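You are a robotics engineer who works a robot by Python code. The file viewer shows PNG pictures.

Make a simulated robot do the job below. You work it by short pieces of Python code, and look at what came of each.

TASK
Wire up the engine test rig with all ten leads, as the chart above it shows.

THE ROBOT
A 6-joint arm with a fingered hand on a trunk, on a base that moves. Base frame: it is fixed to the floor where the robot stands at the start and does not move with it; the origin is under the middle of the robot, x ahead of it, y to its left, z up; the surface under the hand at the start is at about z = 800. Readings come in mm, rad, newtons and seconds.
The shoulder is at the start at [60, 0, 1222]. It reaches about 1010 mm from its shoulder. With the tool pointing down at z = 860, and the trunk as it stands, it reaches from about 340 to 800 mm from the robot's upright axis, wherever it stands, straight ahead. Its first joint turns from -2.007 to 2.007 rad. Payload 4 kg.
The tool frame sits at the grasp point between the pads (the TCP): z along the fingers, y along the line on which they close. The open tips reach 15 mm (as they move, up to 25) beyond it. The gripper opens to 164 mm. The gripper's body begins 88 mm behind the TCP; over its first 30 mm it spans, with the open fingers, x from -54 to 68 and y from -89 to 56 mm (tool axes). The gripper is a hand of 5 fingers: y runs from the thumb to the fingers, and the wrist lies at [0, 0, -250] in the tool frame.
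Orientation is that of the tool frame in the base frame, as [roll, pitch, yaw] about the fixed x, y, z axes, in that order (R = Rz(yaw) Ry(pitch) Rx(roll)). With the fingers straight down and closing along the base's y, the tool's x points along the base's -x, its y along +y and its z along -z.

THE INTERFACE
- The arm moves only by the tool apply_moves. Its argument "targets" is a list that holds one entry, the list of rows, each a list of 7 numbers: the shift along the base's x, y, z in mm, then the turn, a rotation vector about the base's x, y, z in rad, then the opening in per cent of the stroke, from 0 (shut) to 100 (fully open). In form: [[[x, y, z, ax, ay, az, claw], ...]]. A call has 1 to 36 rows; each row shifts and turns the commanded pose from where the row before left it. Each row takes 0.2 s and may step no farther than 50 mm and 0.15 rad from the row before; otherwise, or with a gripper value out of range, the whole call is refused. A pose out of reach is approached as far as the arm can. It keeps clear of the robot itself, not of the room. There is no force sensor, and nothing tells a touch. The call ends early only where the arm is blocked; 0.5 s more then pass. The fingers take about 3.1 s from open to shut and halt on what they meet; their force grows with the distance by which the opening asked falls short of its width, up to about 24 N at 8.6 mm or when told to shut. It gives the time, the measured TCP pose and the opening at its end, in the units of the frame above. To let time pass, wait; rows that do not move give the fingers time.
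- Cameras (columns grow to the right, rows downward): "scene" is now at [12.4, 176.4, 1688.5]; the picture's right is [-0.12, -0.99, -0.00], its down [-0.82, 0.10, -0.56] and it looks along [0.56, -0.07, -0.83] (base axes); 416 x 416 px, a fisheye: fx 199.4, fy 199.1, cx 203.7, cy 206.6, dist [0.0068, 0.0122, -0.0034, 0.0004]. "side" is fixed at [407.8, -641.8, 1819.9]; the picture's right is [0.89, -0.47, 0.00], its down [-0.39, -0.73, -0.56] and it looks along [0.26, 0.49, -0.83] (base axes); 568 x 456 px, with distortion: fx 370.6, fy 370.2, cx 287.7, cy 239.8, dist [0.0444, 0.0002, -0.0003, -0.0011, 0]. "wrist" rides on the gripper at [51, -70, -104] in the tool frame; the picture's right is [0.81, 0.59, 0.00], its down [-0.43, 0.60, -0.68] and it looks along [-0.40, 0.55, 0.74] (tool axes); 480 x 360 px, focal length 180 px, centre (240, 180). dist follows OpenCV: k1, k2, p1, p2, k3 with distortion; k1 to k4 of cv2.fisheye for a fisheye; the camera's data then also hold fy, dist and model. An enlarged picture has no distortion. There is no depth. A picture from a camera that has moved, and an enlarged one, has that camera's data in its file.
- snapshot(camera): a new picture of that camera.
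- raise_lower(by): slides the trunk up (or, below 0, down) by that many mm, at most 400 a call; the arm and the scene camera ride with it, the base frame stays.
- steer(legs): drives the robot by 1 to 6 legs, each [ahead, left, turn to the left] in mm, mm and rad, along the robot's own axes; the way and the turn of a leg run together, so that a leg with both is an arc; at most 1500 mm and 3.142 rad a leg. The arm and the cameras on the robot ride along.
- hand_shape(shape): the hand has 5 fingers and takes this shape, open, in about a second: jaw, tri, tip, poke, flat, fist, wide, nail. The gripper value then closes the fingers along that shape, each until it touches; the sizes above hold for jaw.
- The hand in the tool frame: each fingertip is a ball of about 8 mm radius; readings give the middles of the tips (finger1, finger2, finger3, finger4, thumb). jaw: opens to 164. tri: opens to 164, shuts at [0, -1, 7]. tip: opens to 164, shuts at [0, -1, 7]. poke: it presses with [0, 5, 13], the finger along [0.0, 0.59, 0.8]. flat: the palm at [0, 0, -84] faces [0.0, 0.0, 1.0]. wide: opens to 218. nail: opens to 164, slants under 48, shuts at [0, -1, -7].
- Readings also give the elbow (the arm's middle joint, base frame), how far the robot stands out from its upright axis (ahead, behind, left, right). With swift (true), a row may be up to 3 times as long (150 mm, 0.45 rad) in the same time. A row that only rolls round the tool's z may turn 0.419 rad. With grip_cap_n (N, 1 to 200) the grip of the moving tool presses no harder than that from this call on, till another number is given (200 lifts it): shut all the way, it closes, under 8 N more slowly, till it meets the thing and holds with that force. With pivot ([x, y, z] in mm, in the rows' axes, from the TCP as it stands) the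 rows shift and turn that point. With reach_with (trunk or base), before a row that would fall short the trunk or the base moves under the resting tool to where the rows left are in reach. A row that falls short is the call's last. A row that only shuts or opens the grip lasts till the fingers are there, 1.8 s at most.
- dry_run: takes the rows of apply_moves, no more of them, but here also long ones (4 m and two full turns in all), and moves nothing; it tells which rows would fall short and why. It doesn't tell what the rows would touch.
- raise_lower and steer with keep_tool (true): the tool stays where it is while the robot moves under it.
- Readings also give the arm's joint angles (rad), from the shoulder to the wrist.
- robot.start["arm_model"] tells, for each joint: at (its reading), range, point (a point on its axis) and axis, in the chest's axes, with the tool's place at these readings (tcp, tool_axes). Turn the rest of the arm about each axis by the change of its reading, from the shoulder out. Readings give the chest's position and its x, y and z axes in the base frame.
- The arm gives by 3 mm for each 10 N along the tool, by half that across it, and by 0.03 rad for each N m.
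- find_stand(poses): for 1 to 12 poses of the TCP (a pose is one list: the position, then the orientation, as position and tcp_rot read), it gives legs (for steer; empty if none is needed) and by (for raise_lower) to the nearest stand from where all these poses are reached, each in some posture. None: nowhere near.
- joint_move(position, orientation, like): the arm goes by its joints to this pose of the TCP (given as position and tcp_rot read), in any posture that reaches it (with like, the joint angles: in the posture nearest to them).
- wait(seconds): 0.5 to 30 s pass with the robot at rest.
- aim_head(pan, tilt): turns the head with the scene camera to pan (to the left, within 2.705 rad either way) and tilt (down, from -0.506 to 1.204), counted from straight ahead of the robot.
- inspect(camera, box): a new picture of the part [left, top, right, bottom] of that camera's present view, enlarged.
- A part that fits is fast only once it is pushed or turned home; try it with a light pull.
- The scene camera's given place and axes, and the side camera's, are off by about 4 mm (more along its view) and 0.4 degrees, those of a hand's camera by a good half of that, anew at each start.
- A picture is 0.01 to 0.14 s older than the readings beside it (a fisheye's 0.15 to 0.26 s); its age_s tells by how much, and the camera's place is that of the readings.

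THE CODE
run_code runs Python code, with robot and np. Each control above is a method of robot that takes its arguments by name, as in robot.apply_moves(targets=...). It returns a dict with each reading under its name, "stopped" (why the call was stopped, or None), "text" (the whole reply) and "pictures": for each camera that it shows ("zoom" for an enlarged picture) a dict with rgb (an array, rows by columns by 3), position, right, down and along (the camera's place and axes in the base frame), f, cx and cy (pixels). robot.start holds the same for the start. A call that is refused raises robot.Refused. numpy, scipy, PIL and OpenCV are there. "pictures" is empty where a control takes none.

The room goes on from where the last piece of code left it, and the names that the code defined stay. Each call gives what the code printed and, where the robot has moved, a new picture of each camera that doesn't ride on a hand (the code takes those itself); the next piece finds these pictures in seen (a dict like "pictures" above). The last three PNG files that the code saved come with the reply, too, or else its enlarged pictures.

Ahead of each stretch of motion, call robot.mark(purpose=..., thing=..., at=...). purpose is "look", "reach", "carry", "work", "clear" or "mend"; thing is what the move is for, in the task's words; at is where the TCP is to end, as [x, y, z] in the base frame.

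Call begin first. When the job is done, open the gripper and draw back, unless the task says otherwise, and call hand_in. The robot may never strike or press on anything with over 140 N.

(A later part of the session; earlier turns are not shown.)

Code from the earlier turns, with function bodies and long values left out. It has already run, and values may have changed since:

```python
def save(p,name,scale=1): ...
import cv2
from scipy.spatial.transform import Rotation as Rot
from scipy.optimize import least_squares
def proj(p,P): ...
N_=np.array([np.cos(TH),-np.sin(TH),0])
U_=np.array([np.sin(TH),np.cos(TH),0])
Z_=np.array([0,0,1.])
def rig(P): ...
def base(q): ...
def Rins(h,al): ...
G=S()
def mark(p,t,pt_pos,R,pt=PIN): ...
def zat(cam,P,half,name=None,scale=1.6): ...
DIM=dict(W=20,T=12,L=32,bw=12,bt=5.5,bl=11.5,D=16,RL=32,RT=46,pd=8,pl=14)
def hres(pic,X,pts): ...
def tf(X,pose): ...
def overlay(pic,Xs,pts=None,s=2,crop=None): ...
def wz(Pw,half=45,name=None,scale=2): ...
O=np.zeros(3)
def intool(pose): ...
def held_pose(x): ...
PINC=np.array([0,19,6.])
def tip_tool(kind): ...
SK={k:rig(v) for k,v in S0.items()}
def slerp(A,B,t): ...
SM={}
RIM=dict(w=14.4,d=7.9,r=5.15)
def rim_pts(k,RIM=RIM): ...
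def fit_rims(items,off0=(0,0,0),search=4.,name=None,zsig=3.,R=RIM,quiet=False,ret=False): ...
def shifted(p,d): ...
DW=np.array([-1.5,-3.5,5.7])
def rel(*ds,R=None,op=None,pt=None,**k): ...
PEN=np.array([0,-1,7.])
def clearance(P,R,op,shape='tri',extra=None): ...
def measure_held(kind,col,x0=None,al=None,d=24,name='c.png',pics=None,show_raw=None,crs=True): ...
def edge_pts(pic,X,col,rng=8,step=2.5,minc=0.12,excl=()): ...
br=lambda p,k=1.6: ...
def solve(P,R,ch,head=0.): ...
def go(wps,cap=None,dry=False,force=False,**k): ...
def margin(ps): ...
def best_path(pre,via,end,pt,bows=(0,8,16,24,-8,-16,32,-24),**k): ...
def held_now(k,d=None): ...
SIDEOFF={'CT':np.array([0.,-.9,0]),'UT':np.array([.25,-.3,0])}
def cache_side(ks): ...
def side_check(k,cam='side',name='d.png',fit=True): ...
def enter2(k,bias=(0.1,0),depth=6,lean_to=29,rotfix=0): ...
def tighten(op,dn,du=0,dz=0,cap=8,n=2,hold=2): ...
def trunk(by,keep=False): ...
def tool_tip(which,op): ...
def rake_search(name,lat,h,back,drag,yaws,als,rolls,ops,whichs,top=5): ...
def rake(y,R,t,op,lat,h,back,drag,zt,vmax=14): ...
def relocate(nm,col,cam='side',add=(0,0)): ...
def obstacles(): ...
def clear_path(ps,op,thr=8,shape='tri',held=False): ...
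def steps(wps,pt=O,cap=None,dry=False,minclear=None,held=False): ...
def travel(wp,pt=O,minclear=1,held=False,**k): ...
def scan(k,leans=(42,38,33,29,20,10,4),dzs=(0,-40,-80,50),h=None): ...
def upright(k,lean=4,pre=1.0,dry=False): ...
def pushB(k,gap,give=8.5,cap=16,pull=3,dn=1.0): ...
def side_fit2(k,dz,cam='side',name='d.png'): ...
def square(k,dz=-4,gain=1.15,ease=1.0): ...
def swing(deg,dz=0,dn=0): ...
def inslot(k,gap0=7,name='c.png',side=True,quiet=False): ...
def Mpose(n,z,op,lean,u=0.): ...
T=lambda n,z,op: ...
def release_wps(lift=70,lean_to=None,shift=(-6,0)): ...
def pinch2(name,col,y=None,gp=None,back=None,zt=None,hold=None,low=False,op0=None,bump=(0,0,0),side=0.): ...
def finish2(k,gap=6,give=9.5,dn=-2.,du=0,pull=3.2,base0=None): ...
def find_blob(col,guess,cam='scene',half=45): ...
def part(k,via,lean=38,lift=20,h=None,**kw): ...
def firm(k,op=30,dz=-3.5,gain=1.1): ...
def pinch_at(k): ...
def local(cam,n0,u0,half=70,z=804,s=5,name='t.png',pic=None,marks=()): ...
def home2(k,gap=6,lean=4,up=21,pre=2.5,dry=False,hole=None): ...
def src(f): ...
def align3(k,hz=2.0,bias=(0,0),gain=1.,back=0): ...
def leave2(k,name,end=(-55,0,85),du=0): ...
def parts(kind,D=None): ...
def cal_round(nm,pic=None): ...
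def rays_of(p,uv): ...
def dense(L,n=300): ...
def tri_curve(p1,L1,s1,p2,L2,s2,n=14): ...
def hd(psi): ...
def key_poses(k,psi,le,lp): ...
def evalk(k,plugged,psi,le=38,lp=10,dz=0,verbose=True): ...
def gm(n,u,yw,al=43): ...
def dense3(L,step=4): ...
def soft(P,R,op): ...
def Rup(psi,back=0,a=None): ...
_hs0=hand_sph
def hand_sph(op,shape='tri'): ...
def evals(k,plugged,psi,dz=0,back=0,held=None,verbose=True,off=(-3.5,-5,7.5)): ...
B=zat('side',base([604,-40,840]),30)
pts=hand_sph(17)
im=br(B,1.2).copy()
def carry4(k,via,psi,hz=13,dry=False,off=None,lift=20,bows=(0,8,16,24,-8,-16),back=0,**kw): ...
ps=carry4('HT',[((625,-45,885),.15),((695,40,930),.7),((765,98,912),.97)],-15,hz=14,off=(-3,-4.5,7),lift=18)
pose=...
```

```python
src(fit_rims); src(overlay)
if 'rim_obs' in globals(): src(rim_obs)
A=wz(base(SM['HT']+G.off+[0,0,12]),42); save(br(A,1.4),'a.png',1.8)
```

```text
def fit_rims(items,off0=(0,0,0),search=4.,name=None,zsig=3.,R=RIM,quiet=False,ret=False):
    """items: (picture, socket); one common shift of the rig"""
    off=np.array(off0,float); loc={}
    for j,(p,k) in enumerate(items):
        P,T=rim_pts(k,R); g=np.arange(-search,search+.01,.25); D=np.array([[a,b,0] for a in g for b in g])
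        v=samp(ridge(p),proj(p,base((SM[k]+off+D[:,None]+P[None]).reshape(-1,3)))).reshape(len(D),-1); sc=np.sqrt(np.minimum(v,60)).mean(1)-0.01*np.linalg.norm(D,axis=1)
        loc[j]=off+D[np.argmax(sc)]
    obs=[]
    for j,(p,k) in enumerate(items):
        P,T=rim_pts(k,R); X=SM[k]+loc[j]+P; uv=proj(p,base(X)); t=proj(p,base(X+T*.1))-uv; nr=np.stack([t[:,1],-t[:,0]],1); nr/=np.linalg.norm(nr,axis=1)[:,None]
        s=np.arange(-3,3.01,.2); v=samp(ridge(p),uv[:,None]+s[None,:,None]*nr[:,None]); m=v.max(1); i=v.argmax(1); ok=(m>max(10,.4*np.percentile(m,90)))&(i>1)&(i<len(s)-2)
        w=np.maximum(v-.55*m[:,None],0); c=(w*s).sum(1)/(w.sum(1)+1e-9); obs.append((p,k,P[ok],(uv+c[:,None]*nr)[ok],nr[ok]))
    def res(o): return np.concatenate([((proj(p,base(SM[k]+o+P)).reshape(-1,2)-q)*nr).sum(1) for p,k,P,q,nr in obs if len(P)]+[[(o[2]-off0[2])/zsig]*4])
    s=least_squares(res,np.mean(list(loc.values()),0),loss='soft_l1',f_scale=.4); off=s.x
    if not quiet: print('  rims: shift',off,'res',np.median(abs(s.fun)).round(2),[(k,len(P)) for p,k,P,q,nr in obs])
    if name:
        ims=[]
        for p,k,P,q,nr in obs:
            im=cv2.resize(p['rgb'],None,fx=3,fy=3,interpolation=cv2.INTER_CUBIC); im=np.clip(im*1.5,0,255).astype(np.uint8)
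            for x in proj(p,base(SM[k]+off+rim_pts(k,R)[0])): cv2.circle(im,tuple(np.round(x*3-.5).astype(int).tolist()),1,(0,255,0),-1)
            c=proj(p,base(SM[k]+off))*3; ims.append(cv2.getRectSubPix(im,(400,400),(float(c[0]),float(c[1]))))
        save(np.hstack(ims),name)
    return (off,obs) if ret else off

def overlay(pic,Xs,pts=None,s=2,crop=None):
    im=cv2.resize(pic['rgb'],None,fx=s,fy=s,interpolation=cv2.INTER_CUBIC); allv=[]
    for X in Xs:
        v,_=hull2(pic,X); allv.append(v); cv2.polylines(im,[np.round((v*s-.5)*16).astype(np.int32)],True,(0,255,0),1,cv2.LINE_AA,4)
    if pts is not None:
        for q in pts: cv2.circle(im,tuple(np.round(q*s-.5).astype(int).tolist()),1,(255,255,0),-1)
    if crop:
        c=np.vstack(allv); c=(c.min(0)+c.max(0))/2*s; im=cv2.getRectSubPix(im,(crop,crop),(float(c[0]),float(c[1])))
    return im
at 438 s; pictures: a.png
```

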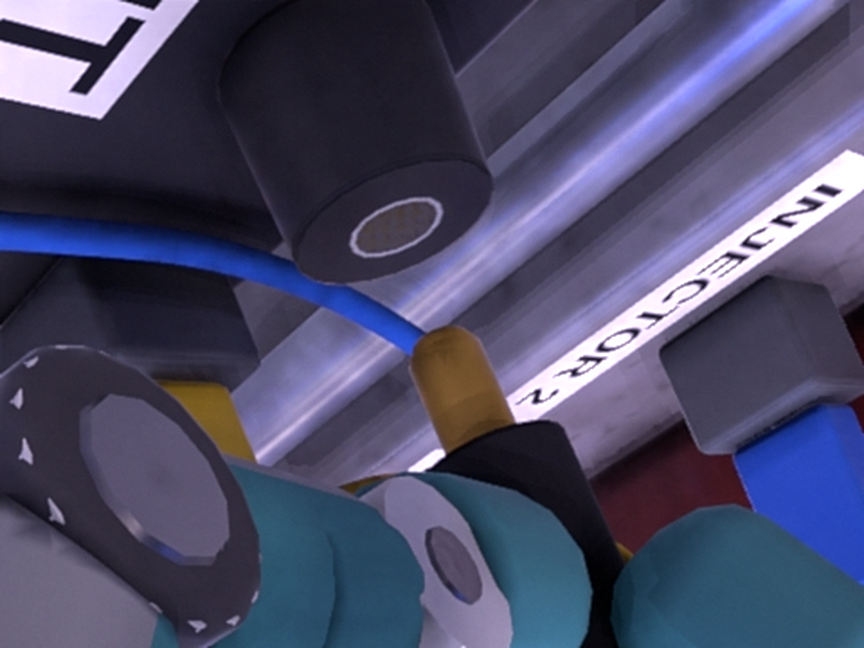

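```python
def perp(v):
    v=v/np.linalg.norm(v); a=np.cross(v,Z_); a/=np.linalg.norm(a); return np.stack([a,np.cross(v,a)])
def view_rel(cam,k,d0,Rp,col,half=None,use_body=True):
    """pin tip minus bore centre as a fixed camera sees it: (two axes across the view, values, picture)"""
    pic=zat(cam,base(SM[k]+[0,0,12]),half or (38 if cam=='side' else 33)); o,ob=fit_rims([(pic,k)],off0=SIDEOFF.get(k,np.zeros(3)) if cam=='side' else np.zeros(3),zsig=.05,quiet=True,search=2 if cam=='side' else 3,ret=True); nr=len(ob[0][2])
    if cam=='side' and k in SIDEOFF and (nr<22 or np.linalg.norm(o-SIDEOFF[k])>1): o=SIDEOFF[k]; nr=-1
    elif cam=='side' and k not in SIDEOFF and nr>22: SIDEOFF[k]=o
    H=base(SM[k]+o); Bv=perp(H-pic['position']); PT=parts('round'); w=np.zeros(2); mk=lambda w:(H+d0+w@Bv-Rp[:,2]*DIM['pl'],Rp); n=0
    for rg in (9,5,3):
        M={j:tf(v,mk(w)) for j,v in PT.items()}; e=edge_pts(pic,M['tip'],'gold',rng=rg,excl=[M['body']],step=1,minc=.05)
        e2=edge_pts(pic,M['body'],col,rng=min(rg,6),excl=[M['tip']],step=1.5) if use_body and col=='red' else np.zeros((0,2)); n=len(e)+len(e2)
        if n<8: break
        s=least_squares(lambda w:np.r_[hres(pic,tf(PT['tip'],mk(w)),e),hres(pic,tf(PT['body'],mk(w)),e2)*.6,w*.15],w,loss='cauchy',f_scale=.4); w=s.x
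    im=overlay(dict(pic,rgb=br(pic,1.35)),[tf(v,mk(w)) for v in PT.values()],np.vstack([e,e2]),5,None)
    for x in proj(pic,base(SM[k]+o+rim_pts(k)[0])): cv2.circle(im,tuple(np.round(x*5-.5).astype(int).tolist()),1,(0,255,255),-1)
    c=proj(pic,H+[0,0,14])*5; im=cv2.getRectSubPix(im,(560,560),(float(c[0]),float(c[1])))
    cov=np.linalg.inv(s.jac.T@s.jac)*.5**2+np.eye(2)*.25**2 if n>=8 else np.eye(2)*1e4
    print('  ',cam,'moves it by',w.round(2),'sigma',np.sqrt(np.diag(cov)).round(2),'edges',len(e),len(e2),'rim',nr); return Bv,Bv@d0+w,cov,im
def look3(k,cams=('side',),x0=None,crs=True):
    pose=measure_held('round',G.col,x0=G.hx if x0 is None else x0,name='c.png',crs=crs); G.pose=pose; pr=wz(base(SM[k]+G.off+[0,0,6]),36); a=pose[1][:,2]; tip=pose[0]+a*DIM['pl']
    o,ob=fit_rims([(pr,k)],off0=G.off,search=4.5,zsig=1.,ret=True,quiet=True); nr=len(ob[0][2])
    if nr<10 or np.linalg.norm(o-G.off)>8: print('  NO RIM',nr,o); o=G.off; nr=0
    H=base(SM[k]+o); v=H-pr['position']; v/=np.linalg.norm(v); d0=tip-H; Bw=perp(v); A_=[Bw/(.25 if nr else 3),v[None]/2.0]; b_=[x@d0 for x in A_]
    im=overlay(dict(pr,rgb=br(pr,1.35)),[tf(x,pose) for x in parts('round').values()],None,2,None)
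    for x in proj(pr,base(SM[k]+o+rim_pts(k)[0])): cv2.circle(im,tuple(np.round(x*2-.5).astype(int).tolist()),1,(0,255,255),-1)
    c=proj(pr,H+[0,0,7])*2; ims=[cv2.getRectSubPix(im,(560,560),(float(c[0]),float(c[1])))]
    for cam in cams:
        Bv,val,cov,im=view_rel(cam,k,d0,pose[1],G.col); W=np.linalg.cholesky(np.linalg.inv(cov)).T; A_.append(W@Bv); b_.append(W@val); ims.append(im)
    A_=np.vstack(A_); b_=np.concatenate(b_); d=np.linalg.lstsq(A_,b_,rcond=None)[0]
    G.tipw=rig(tip); G.hole=rig(tip-d); G.off=G.hole-SM[k]; G.axw=rig(a); save(np.hstack(ims),'a.png')
    print('  wrist alone',rig(d0),'rim',nr,'| tip - hole',rig(d),'misfit',np.abs(A_@d-b_).max().round(1),'tilt n,u',np.degrees(np.arcsin(G.axw[:2])),'off',G.off)
look3('HT')
```

```text
held: face [ 0.82 -8.64 22.25] alpha,lean,roll [43.21  0.89  0.3 ] | pinch behind face 24.6 off axis [ 0.71 -1.58  0.  ] (np.float64(0.18), 227)
   side moves it by [4.95 2.34] sigma [0.31 0.27] edges 27 0 rim 40
  wrist alone [-2.59  1.05 14.84] rim 40 | tip - hole [ 1.41 -1.82 12.44] misfit 2.7 tilt n,u [ 1.68 -2.05] off [-4.31 -3.3   8.16]
at 438 s; pictures: c.png, a.png
```

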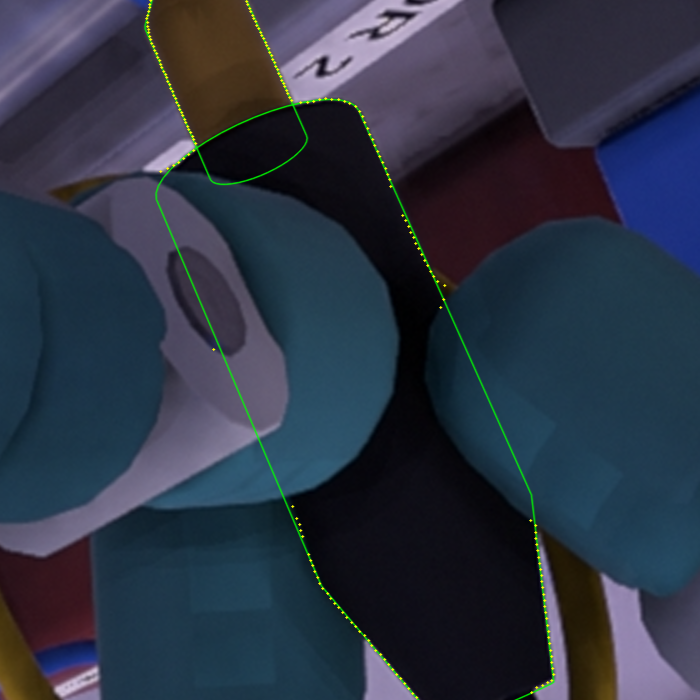

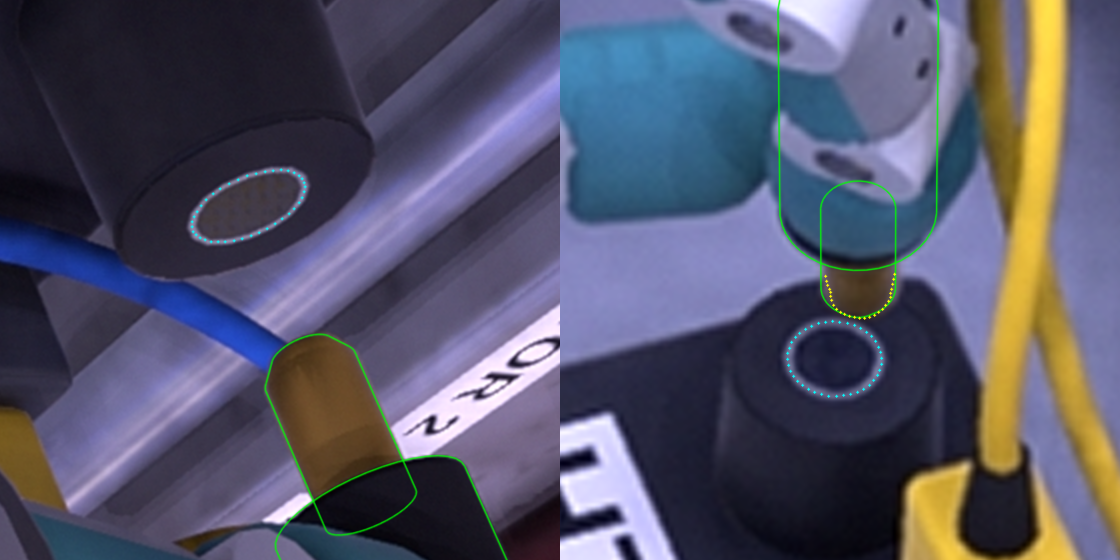

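```python
align3('HT',hz=3,bias=(.2,0),gain=.9)
look3('HT',crs=False)
```

```text
t 439.1 stopped None | tcp rig [781.35 112.81 910.7 ] meas-cmd [ 0.84  1.22 -0.47] rot [2.6 7.4 1.6] w 22.4 q [-0.33  0.3   2.11 -1.33  0.5   1.88]
   tips [[90.3, -29.6, 4.5], [14.2, 7.8, 4.0], [-14.4, 7.2, 3.9], [-96.9, -31.1, 1.2], [0.2, -5.6, -0.8]]
  held: face [ 0.87 -8.74 22.16] alpha,lean,roll [43.36  1.1  -0.15] | pinch behind face 24.4 off axis [-0.5  -0.69  0.  ] (np.float64(0.15), 230)
   side moves it by [0. 0.] sigma [100. 100.] edges 6 0 rim 33
  wrist alone [-5.89  3.93  5.29] rim 32 | tip - hole [-5.89  3.93  5.29] misfit 0.0 tilt n,u [0.06 0.24] off [ 1.61 -7.03  5.86]
at 439 s; pictures: scene, side, c.png, a.png
```

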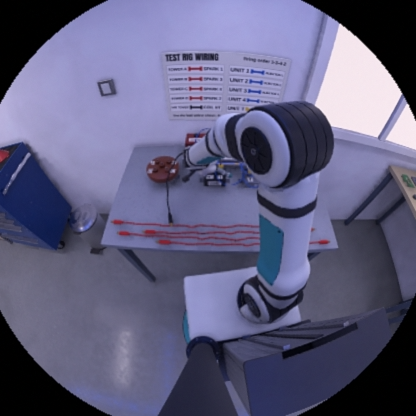

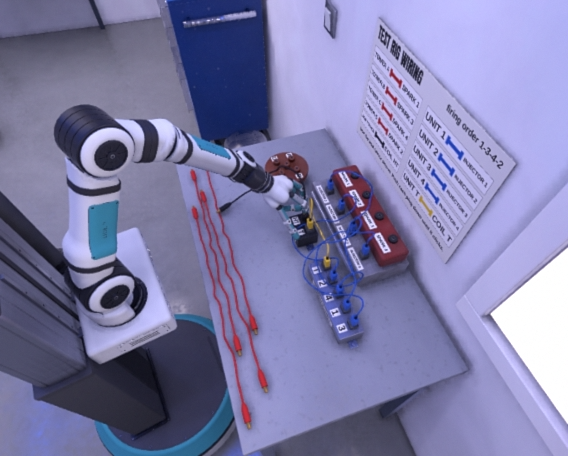

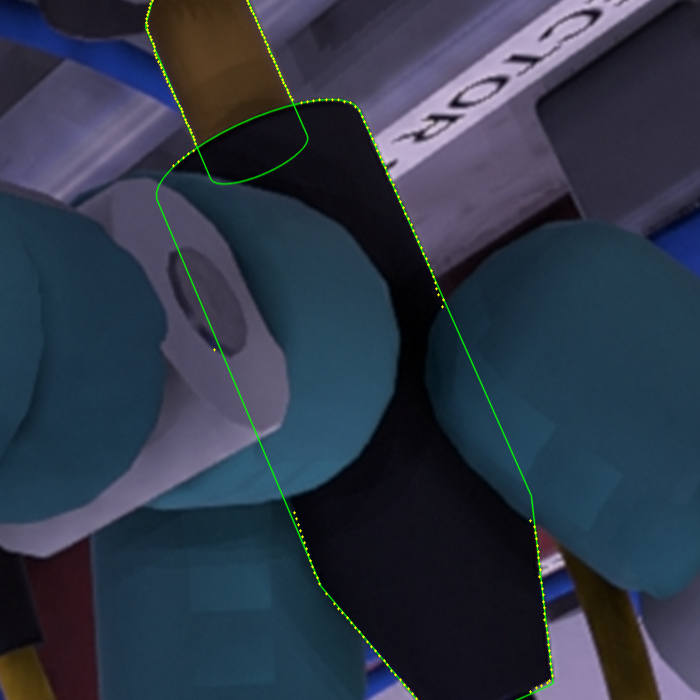

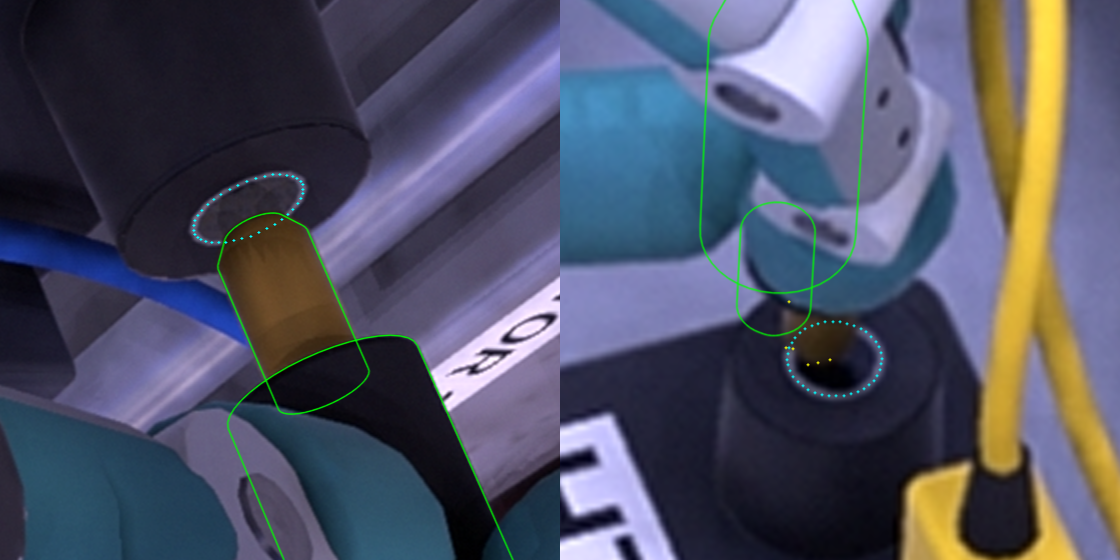

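```python
RIM['r']=4.98
def look3(k,cams=('side',),x0=None,crs=True,sig=1.5):
    pose=measure_held('round',G.col,x0=G.hx if x0 is None else x0,name='c.png',crs=crs); G.pose=pose; pr=wz(base(SM[k]+G.off+[0,0,6]),36); a=pose[1][:,2]; tip=pose[0]+a*DIM['pl']
    o,ob=fit_rims([(pr,k)],off0=G.off,search=5,zsig=1.,ret=True,quiet=True); nr=len(ob[0][2])
    if nr<10 or np.linalg.norm(o-G.off)>9: print('  NO RIM',nr,o); o=G.off; nr=0
    H=base(SM[k]+o); v=H-pr['position']; v/=np.linalg.norm(v); sh=base(G.off-o)@v; d0=tip-(H+v*sh*.7); Bw=perp(v); A_=[Bw/(.25 if nr else 3),v[None]/sig]; b_=[x@d0 for x in A_]
    im=overlay(dict(pr,rgb=br(pr,1.35)),[tf(x,pose) for x in parts('round').values()],None,2,None)
    for x in proj(pr,base(SM[k]+o+rim_pts(k)[0])): cv2.circle(im,tuple(np.round(x*2-.5).astype(int).tolist()),1,(0,255,255),-1)
    c=proj(pr,H+[0,0,7])*2; ims=[cv2.getRectSubPix(im,(560,560),(float(c[0]),float(c[1])))]
    for cam in cams:
        Bv,val,cov,im=view_rel(cam,k,d0,pose[1],G.col); W=np.linalg.cholesky(np.linalg.inv(cov)).T; A_.append(W@Bv); b_.append(W@val); ims.append(im)
    A_=np.vstack(A_); b_=np.concatenate(b_); d=np.linalg.lstsq(A_,b_,rcond=None)[0]
    G.tipw=rig(tip); G.hole=rig(tip-d); G.off=G.hole-SM[k]; G.axw=rig(a); save(np.hstack(ims),'a.png')
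    print('  wrist alone',rig(tip-H),'rim',nr,'prior',rig(d0),'| tip - hole',rig(d),'misfit',np.abs(A_@d-b_).max().round(1),'tilt n,u',np.degrees(np.arcsin(G.axw[:2])),'off',G.off)
G.off=np.array([-3.8,-3.7,8.0]); look3('HT',crs=False)
p=zat('side',base(SM['HT']+[0,0,8]),13); save(br(p,1.6),'s.png',1.5)
```

```text
held: face [ 0.87 -8.74 22.16] alpha,lean,roll [43.33  1.1  -0.15] | pinch behind face 24.4 off axis [-0.5  -0.68  0.  ] (np.float64(0.15), 228)
   side moves it by [-0.19 -0.34] sigma [0.28 0.28] edges 25 0 rim 31
  wrist alone [-2.57  1.52  3.41] rim 32 prior [-1.47  0.73  2.78] | tip - hole [-1.64  0.95  2.97] misfit 0.4 tilt n,u [0.08 0.22] off [-2.64 -4.05  8.19]
at 439 s; pictures: c.png, a.png, s.png
```

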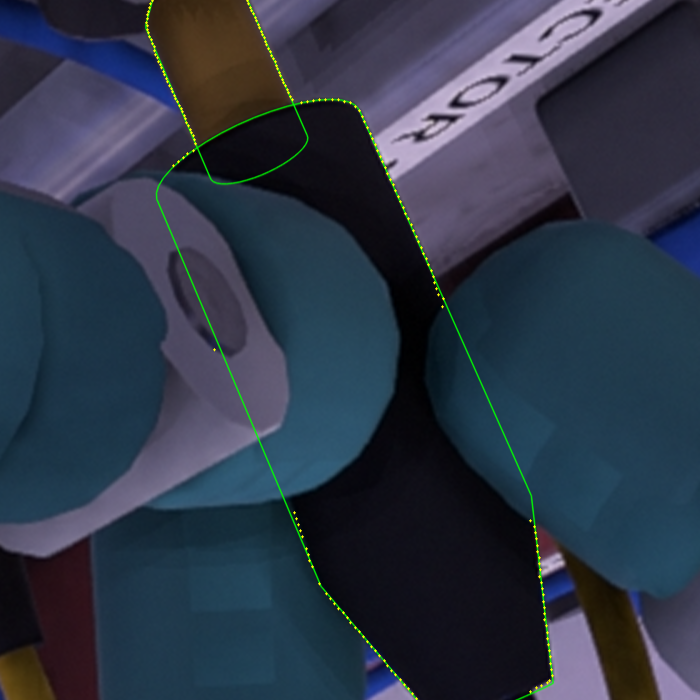

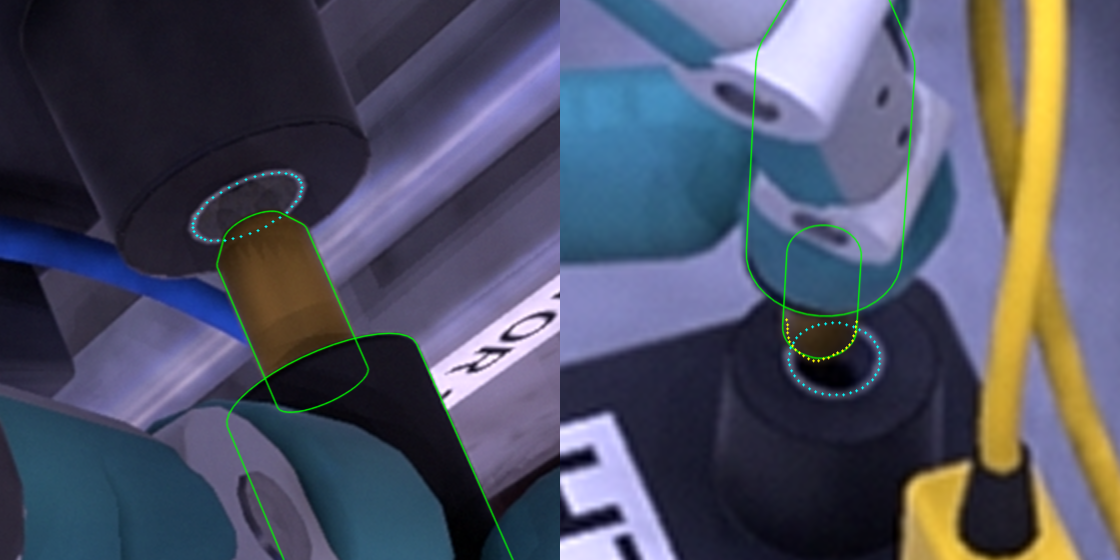

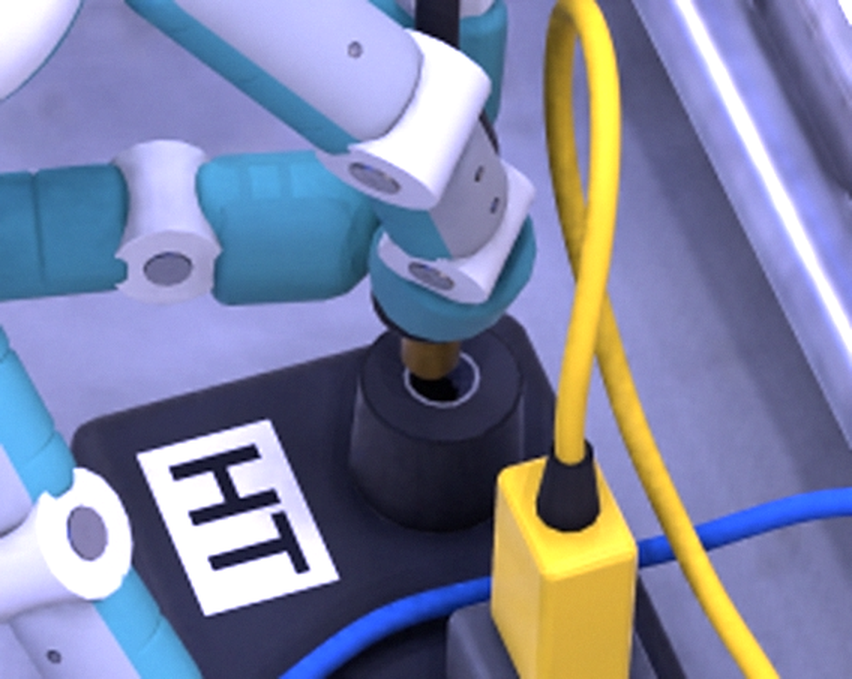

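```python
def slide(k,depth=8.5,bias=(0,0),drift=0.):
    d=G.hole+[bias[0],bias[1],0]-G.tipw; G.mc0=float(np.mean([(l[1]-l[3])[2] for l in G.log[-2:]])); h=rig(G.h); z0=G.P[2]
    mark('work',G.thing,G.cP+base(d)-[0,0,DIM['pl']],G.cR,O)
    rel([d[0],d[1],d[2]*.45],[0,0,d[2]*.55-1.2],h*drift*.3+[0,0,-(depth-1.2)/2],h*drift*.7+[0,0,-(depth-1.2)/2],pt=PEN,vmax=3.8,ease=False)
    print('  down %.1f load %.1f'%(z0-G.P[2],(G.P-G.cP)[2]-G.mc0))
def inbore(k,name='a.png',gap0=None):
    """gap and tilt of the held plug in the bore, from the wrist camera"""
    pose=measure_held('round',G.col,x0=G.hx,name='c.png',crs=False); a=pose[1][:,2]; ld=rig(G.P-G.cP); load=ld[2]-G.mc0
    pr=wz(base(G.hole+[0,0,6-load]),34); save(br(pr,1.45),name,1.6)
    print('  load %.1f gap about %.1f'%(load,rig(pose[0])[2]+load-G.hole[2]),'face-hole',(rig(pose[0])-G.hole)[:2],'tilt n,u',np.degrees(np.arcsin(rig(a)[:2])),'meas-cmd',ld); return pose
slide('HT',depth=8.5)
inbore('HT');
```

```text
t 440.3 stopped None | tcp rig [783.25 110.99 902.5 ] meas-cmd [1.11 0.34 2.79] rot [2.6 3.2 1.7] w 22.3 q [-0.32  0.32  2.1  -1.38  0.5   1.92]
   tips [[90.3, -29.6, 4.5], [12.9, 7.8, 3.8], [-14.4, 7.2, 3.9], [-96.9, -31.1, 1.2], [0.2, -5.6, -0.8]]
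  down 8.2 load 2.8
  held: face [ 0.8  -8.74 21.06] alpha,lean,roll [45.69  1.66 -0.11] | pinch behind face 23.7 off axis [-0.87 -0.97  0.  ] (np.float64(0.13), 178)
  load 2.8 gap about 9.9 face-hole [-0.68  0.08] tilt n,u [-1.82  1.37] meas-cmd [1.11 0.34 2.79]
at 441 s; pictures: scene, side, c.png, a.png
```

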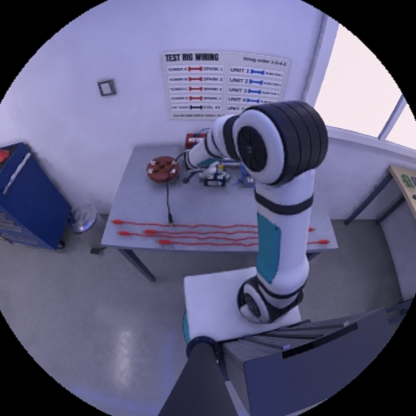

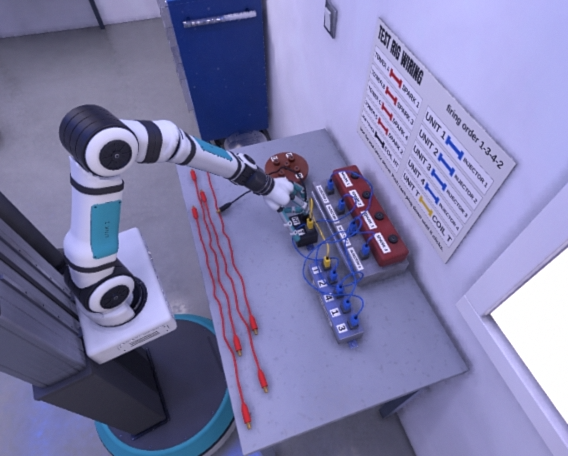

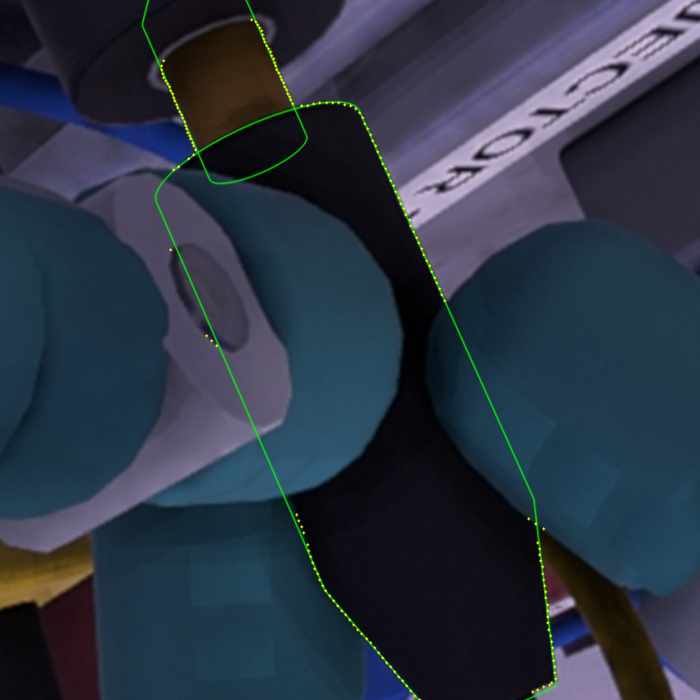

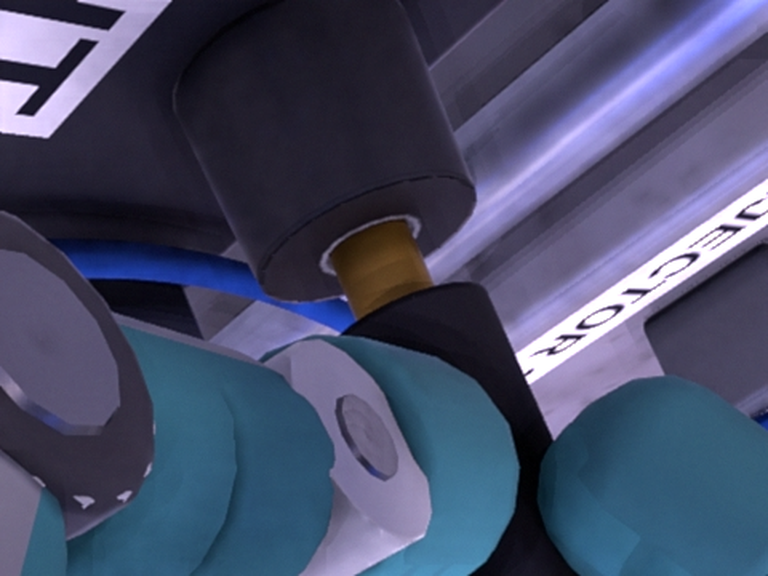

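```python
h=rig(G.h); z0=G.P[2]
rel(h*1.4+[0,.4,-3],h*1.1+[0,.2,-3.2],pt=PEN,vmax=3.7,ease=False); print(z0-G.P[2])
inbore('HT');
```

```text
t 441.6 stopped None | tcp rig [781.62 112.35 896.2 ] meas-cmd [1.89 0.46 2.69] rot [0.4 2.8 1.7] w 23.0 q [-0.33  0.33  2.11 -1.41  0.5   1.96]
   tips [[90.3, -29.6, 4.5], [13.0, 9.2, 3.9], [-14.8, 7.6, 4.2], [-96.9, -31.1, 1.2], [0.7, -5.2, -2.5]]
6.2999999999999545
  held: face [ 0.18 -6.75 21.57] alpha,lean,roll [42.24  0.87 -0.03] | pinch behind face 23.2 off axis [-0.73 -0.56  0.  ] (np.float64(0.13), 143)
  load 2.7 gap about 4.6 face-hole [-1.51  0.23] tilt n,u [ 1.34 -0.4 ] meas-cmd [1.89 0.46 2.69]
at 442 s; pictures: scene, side, c.png, a.png
```

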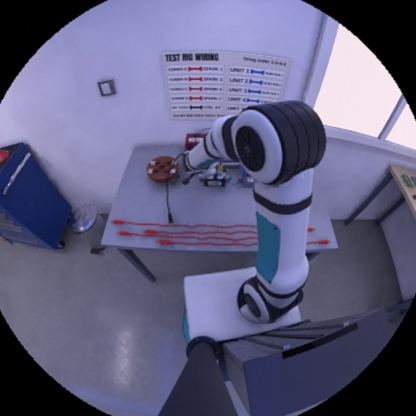

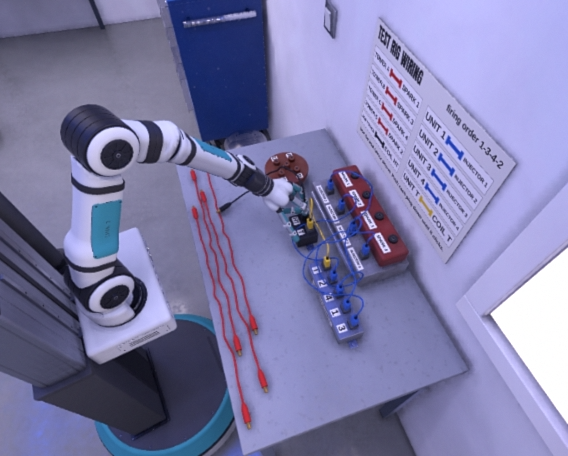

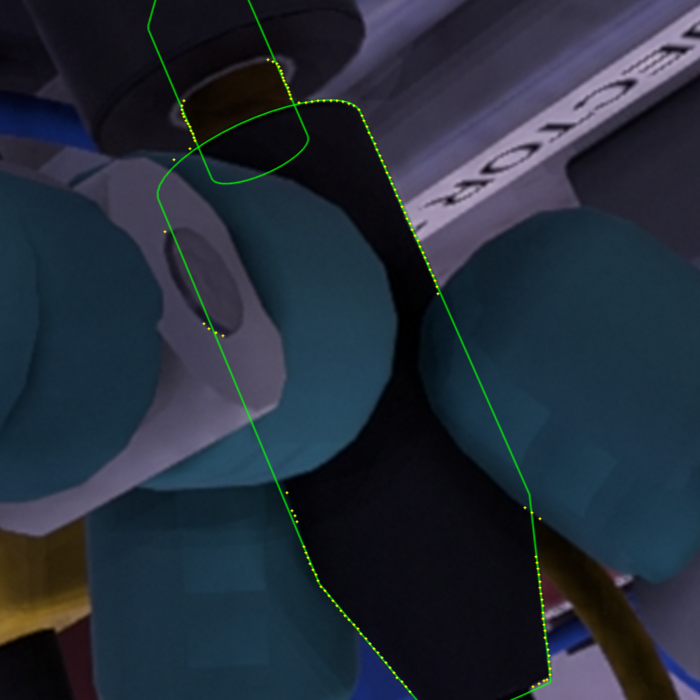

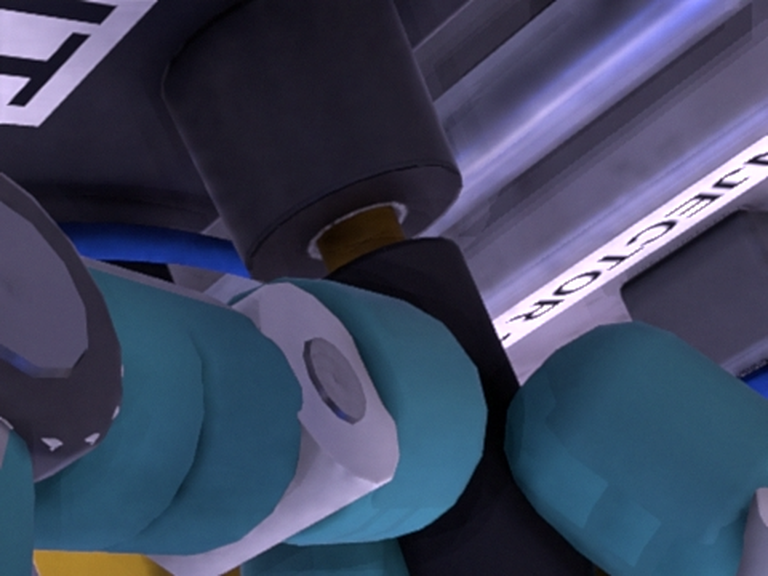

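```python
z0=G.P[2]
rel(h*.5+[0,0,-3],h*.9+[0,0,-3.2],h*.8+[0,0,-3.2],pt=PEN,vmax=3.7,ease=False); print(z0-G.P[2])
inbore('HT');
```

```text
t 442.7 stopped None | tcp rig [780.21 112.33 889.9 ] meas-cmd [ 2.61 -0.13  5.79] rot [ 2.5 -0.9  0.7] w 23.8 q [-0.33  0.34  2.12 -1.45  0.5   2.01]
   tips [[90.3, -29.6, 4.5], [13.0, 9.1, 3.4], [-13.9, 9.1, 4.1], [-96.9, -31.1, 1.2], [0.0, -3.9, -3.1]]
6.300000000000068
  held: face [ 4.4  -8.2   5.83] alpha,lean,roll [67.75  8.81  0.23] | pinch behind face 17.3 off axis [-2.2   4.63  0.  ] (np.float64(0.39), 111)
  load 5.8 gap about 8.6 face-hole [-13.98   8.12] tilt n,u [-20.56  13.87] meas-cmd [ 2.61 -0.13  5.79]
at 443 s; pictures: scene, side, c.png, a.png
```

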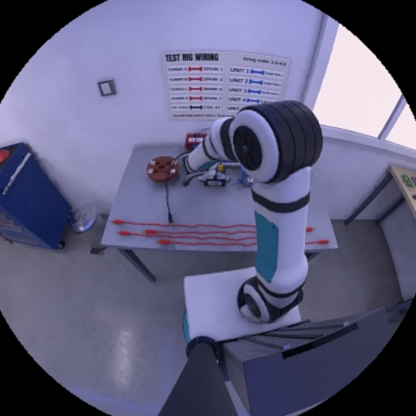

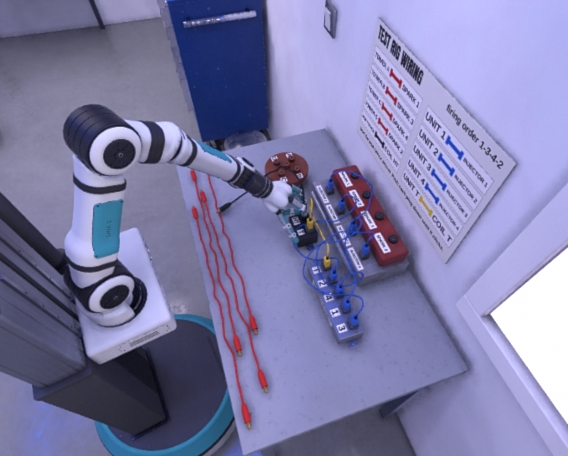

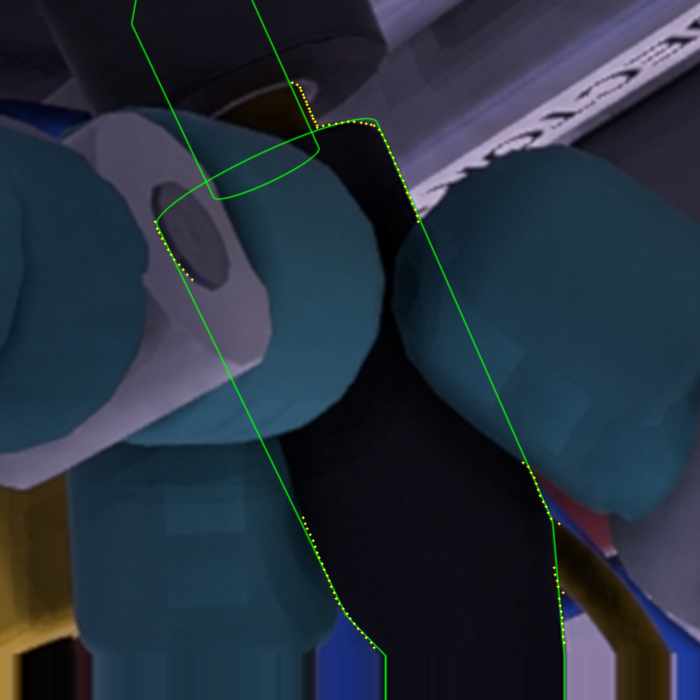

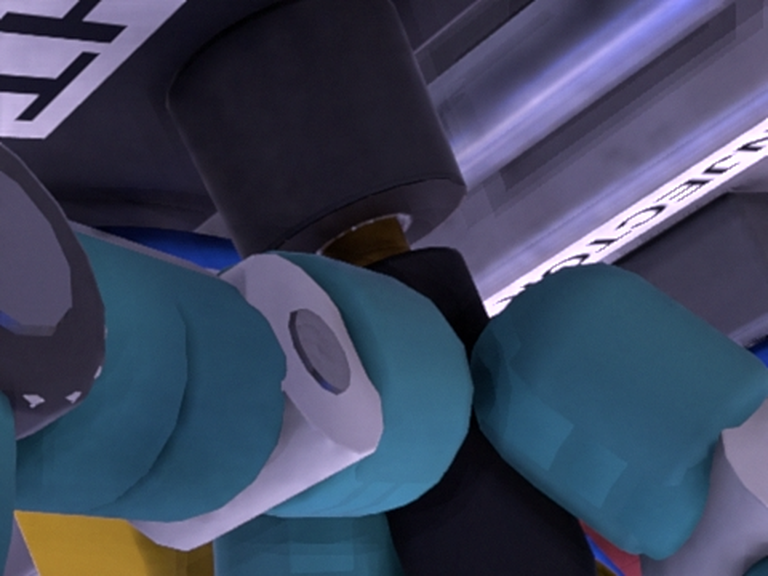

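```python
def inbore2(k,gap0=5,name='c.png',side=False,rng=(12,8,5,3,3)):
    col=G.col; o0=G.hole-SM[k]; ld=rig(G.P-G.cP); load=np.clip(ld[2]-G.mc0,0,12); o1=o0-[ld[0]*.6-.5,ld[1]*.5,load*.8]
    pw=wz(base(SM[k]+o1+[0,0,18]),44); pr=wz(base(SM[k]+o1),28); pics=[pw]
    if side: pics.append(shifted(zat('side',base(SM[k]+[0,0,15]),38),-SIDEOFF[k]))
    o,ob=fit_rims([(pr,k)],off0=o1,search=4,zsig=.02,quiet=True,ret=True); n=len(ob[0][2])
    if n<5 or np.linalg.norm(o-o1)>6: o=o1; print('  no rim'); n=0
    ray=base(SM[k]+o)-pw['position']; ray/=np.linalg.norm(ray); Bw=perp(ray); Rw=np.stack([U_,N_,-Z_],1); PT=parts('round')
    def mk(w,i):
        R=Rot.from_rotvec(U_*np.radians(w[3])+N_*np.radians(w[4])).as_matrix()@Rw
        return base(SM[k]+[w[1],w[2],0])-R[:,2]*w[0]+(base(o)+ray*w[5] if i==0 else 0),R
    w=np.array([gap0,0,0,0,0,0.]); bd=np.array([[-3,-4,-4,-25,-25,-8],[16,4,4,25,25,8.]])
    for rg in rng:
        E=[]; E2=[]
        for i,p in enumerate(pics):
            M={j:tf(v,mk(w,i)) for j,v in PT.items()}; e=edge_pts(p,M['body'],col,rng=rg if i==0 else min(rg,7),step=1.5 if i else 2.5)
            if len(e): dt=p['_s'+col][3]; e=e[dt[e[:,1].astype(int),e[:,0].astype(int)]>0]
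            E.append(e)
        s=least_squares(lambda w:np.concatenate([(hres(p,tf(PT['body'],mk(w,i)),e))*(1+i) for i,(p,e) in enumerate(zip(pics,E)) if len(e)]+[[w[1]*(4 if n else 1),w[2]*(4 if n else 1),w[3]*.15,w[4]*.15,w[5]*1.2]]),w,loss='cauchy',f_scale=.6,bounds=bd); w=s.x
    F,R=mk(w,0); G.slot=(w,R); sd=np.cross(Z_,-G.h)
    print('  ',k,'gap %.1f n %.1f u %.1f top back %.1f top right %.1f depth %.1f'%tuple(w),np.median(abs(s.fun)).round(2),[len(e) for e in E],'rim',n,'load %.1f'%(ld[2]-G.mc0))
    print('   tips (left,back,up):',[[round(float((G.cP+G.R@t-F)@v),1) for v in (sd,-G.h,Z_)] for t in G.tips[[1,2,4]]])
    ims=[]
    for i,(p,e) in enumerate(zip(pics,E)):
        sc=1.9 if i==0 else 4; im=overlay(dict(p,rgb=br(p,1.4)),[tf(PT['body'],mk(w,i))],e,sc,None)
        for x in proj(p,base(SM[k]+(o if i==0 else 0)+rim_pts(k)[0])): cv2.circle(im,tuple(np.round(x*sc-.5).astype(int).tolist()),1,(0,255,255),-1)
        c=proj(p,mk(w,i)[0]+[0,0,14])*sc; ims.append(cv2.getRectSubPix(im,(640,640),(float(c[0]),float(c[1]))))
    if name: save(np.hstack(ims),name)
    return w
inbore2('HT',4.5); p=zat('side',base(SM['HT']+[0,0,15]),16); save(br(p,1.6),'s.png',1.5)
```

```text
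HT gap 5.6 n 0.1 u 0.1 top back -4.2 top right -1.8 depth 4.1 0.12 [93] rim 17 load 5.8
   tips (left,back,up): [[13.3, -3.5, 16.7], [-13.6, -3.0, 16.6], [0.2, -17.4, 12.6]]
at 443 s; pictures: c.png, s.png
```

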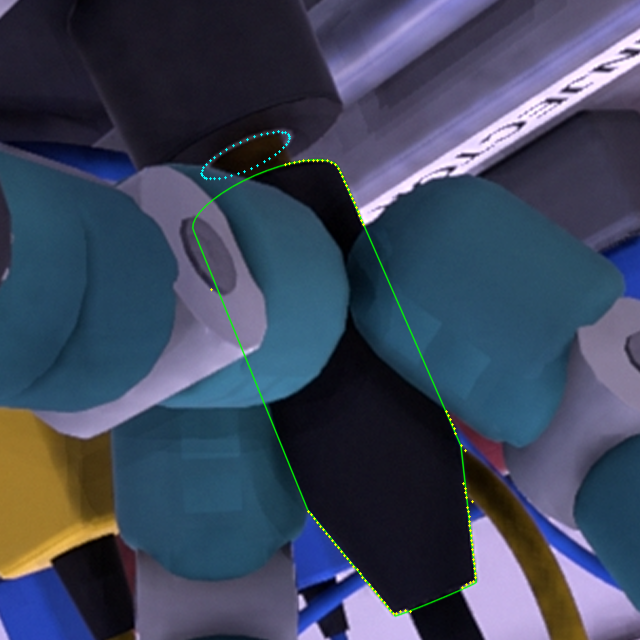

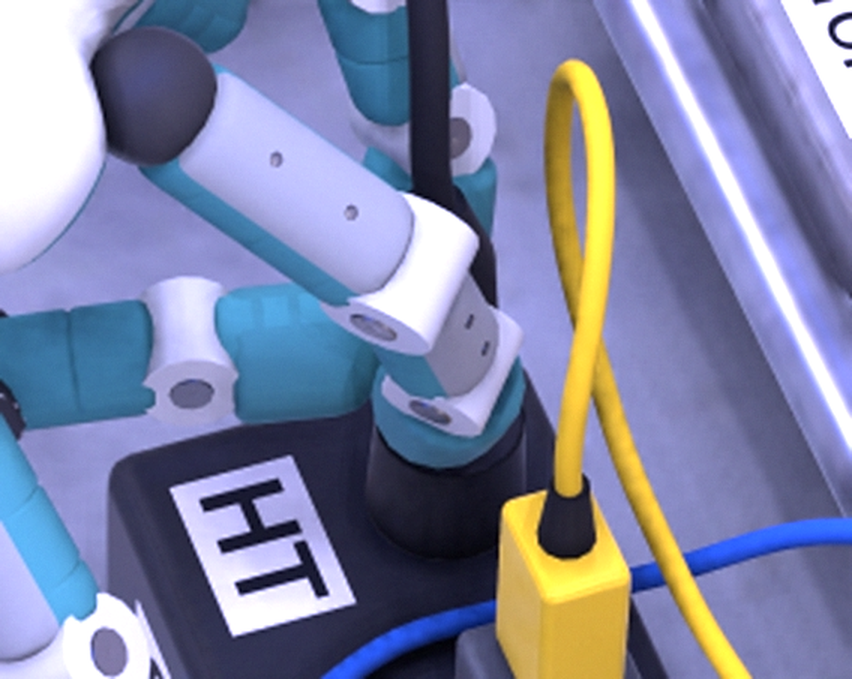

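```python
z0=G.P[2]
rel(-h*1.2+[0,0,-.3],-h*1.2+[0,0,-.5],-h*.6+[0,0,-.7],pt=PEN,vmax=1.5,ease=False); print(z0-G.P[2])
inbore2('HT',3);
```

```text
t 444.2 stopped None | tcp rig [780.71 113.02 887.8 ] meas-cmd [0.21 1.33 5.19] rot [ 2.5 -0.9  0.7] w 21.5 q [-0.33  0.35  2.11 -1.45  0.5   2.01]
   tips [[90.3, -29.6, 4.5], [13.1, 8.4, 4.2], [-14.1, 8.0, 4.4], [-96.9, -31.1, 1.2], [0.8, -6.2, -0.7]]
2.1000000000000227
   HT gap 2.3 n -0.0 u -0.0 top back -2.4 top right 0.6 depth 0.0 0.3 [13] rim 5 load 5.2
   tips (left,back,up): [[18.6, 0.6, 15.8], [-8.6, 0.5, 15.7], [6.2, -13.3, 9.4]]
at 444 s; pictures: scene, side, c.png
```

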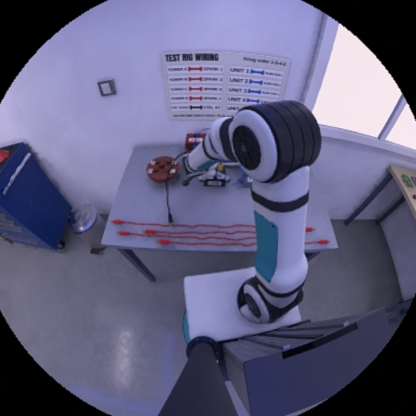

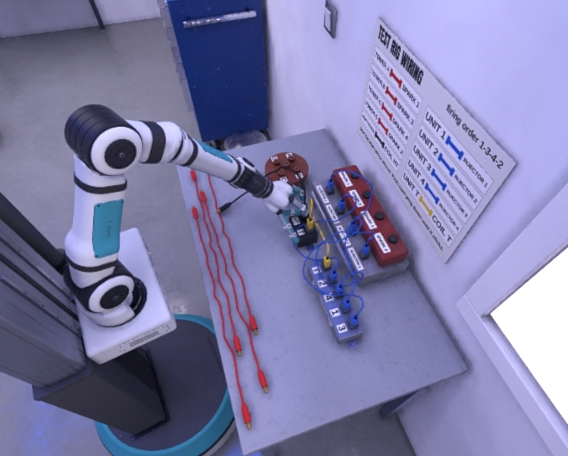

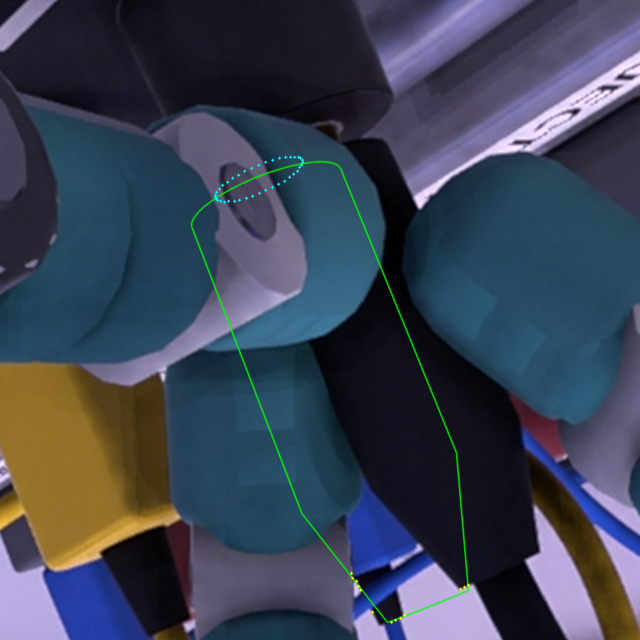

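```python
def inbore2(k,gap0=5,name='c.png',side=False,rng=(16,10,6,3,3),rim=True,o=None):
    col=G.col; o0=G.hole-SM[k]; ld=rig(G.P-G.cP); load=np.clip(ld[2]-G.mc0,-3,12); o1=o0-[ld[0]*.6-.5,ld[1]*.5,load*.9] if o is None else np.array(o,float)
    pw=wz(base(SM[k]+o1+[0,0,18]),44); pr=wz(base(SM[k]+o1),28); pics=[pw]
    if side: pics.append(shifted(zat('side',base(SM[k]+[0,0,15]),38),-SIDEOFF[k]))
    o,ob=fit_rims([(pr,k)],off0=o1,search=3.5,zsig=.02,quiet=True,ret=True); n=len(ob[0][2])
    if n<9 or np.linalg.norm(o-o1)>5 or not rim: o=o1; print('  no rim'); n=0
    ray=base(SM[k]+o)-pw['position']; ray/=np.linalg.norm(ray); Rw=np.stack([U_,N_,-Z_],1); PT=parts('round')
    def mk(w,i):
        R=Rot.from_rotvec(U_*np.radians(w[3])+N_*np.radians(w[4])).as_matrix()@Rw
        return base(SM[k]+[w[1],w[2],0])-R[:,2]*w[0]+(base(o)+ray*w[5] if i==0 else 0),R
    w=np.array([gap0,0,0,0,0,0.]); bd=np.array([[-4,-5,-5,-25,-25,-8],[16,5,5,25,25,8.]])
    for rg in rng:
        E=[edge_pts(p,tf(PT['body'],mk(w,i)),col,rng=rg if i==0 else min(rg,7),step=1.5 if i else 2.5) for i,p in enumerate(pics)]
        s=least_squares(lambda w:np.concatenate([(hres(p,tf(PT['body'],mk(w,i)),e))*(1+i) for i,(p,e) in enumerate(zip(pics,E)) if len(e)]+[[w[1]*(4 if n else .8),w[2]*(4 if n else .8),w[3]*.15,w[4]*.15,w[5]*1.2]]),w,loss='cauchy',f_scale=.6,bounds=bd); w=s.x
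    F,R=mk(w,0); G.slot=(w,R); sd=np.cross(Z_,-G.h); G.face=F; top=-R[:,2]
    print('  ',k,'gap %.1f n %.1f u %.1f | top toward fingers %.1f left %.1f | depth %.1f'%(w[0],w[1],w[2],np.degrees(top@-G.h),np.degrees(top@sd),w[5]),np.median(abs(s.fun)).round(2),[len(e) for e in E],'rim',n,o,'load %.1f'%(ld[2]-G.mc0))
    print('   tips (left,back,up):',[[round(float((G.cP+G.R@t-F)@v),1) for v in (sd,-G.h,Z_)] for t in G.tips[[1,2,4]]])
    ims=[]
    for i,(p,e) in enumerate(zip(pics,E)):
        sc=1.9 if i==0 else 4; im=overlay(dict(p,rgb=br(p,1.5)),[tf(PT['body'],mk(w,i))],e,sc,None)
        for x in proj(p,base(SM[k]+(o if i==0 else 0)+rim_pts(k)[0])): cv2.circle(im,tuple(np.round(x*sc-.5).astype(int).tolist()),1,(0,255,255),-1)
        c=proj(p,mk(w,i)[0]+[0,0,14])*sc; ims.append(cv2.getRectSubPix(im,(640,640),(float(c[0]),float(c[1]))))
    if name: save(np.hstack(ims),name)
    save(br(pr,1.9),'a.png',1.6); return w
inbore2('HT',4,rim=False);
```

```text
no rim
   HT gap 2.7 n 0.3 u -0.4 | top toward fingers -1.9 left 1.9 | depth 0.3 0.15 [122] rim 0 [-2.26 -4.71  3.53] load 5.2
   tips (left,back,up): [[13.9, -2.9, 16.0], [-13.3, -3.0, 15.9], [1.5, -16.8, 9.6]]
at 444 s; pictures: c.png, a.png
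```

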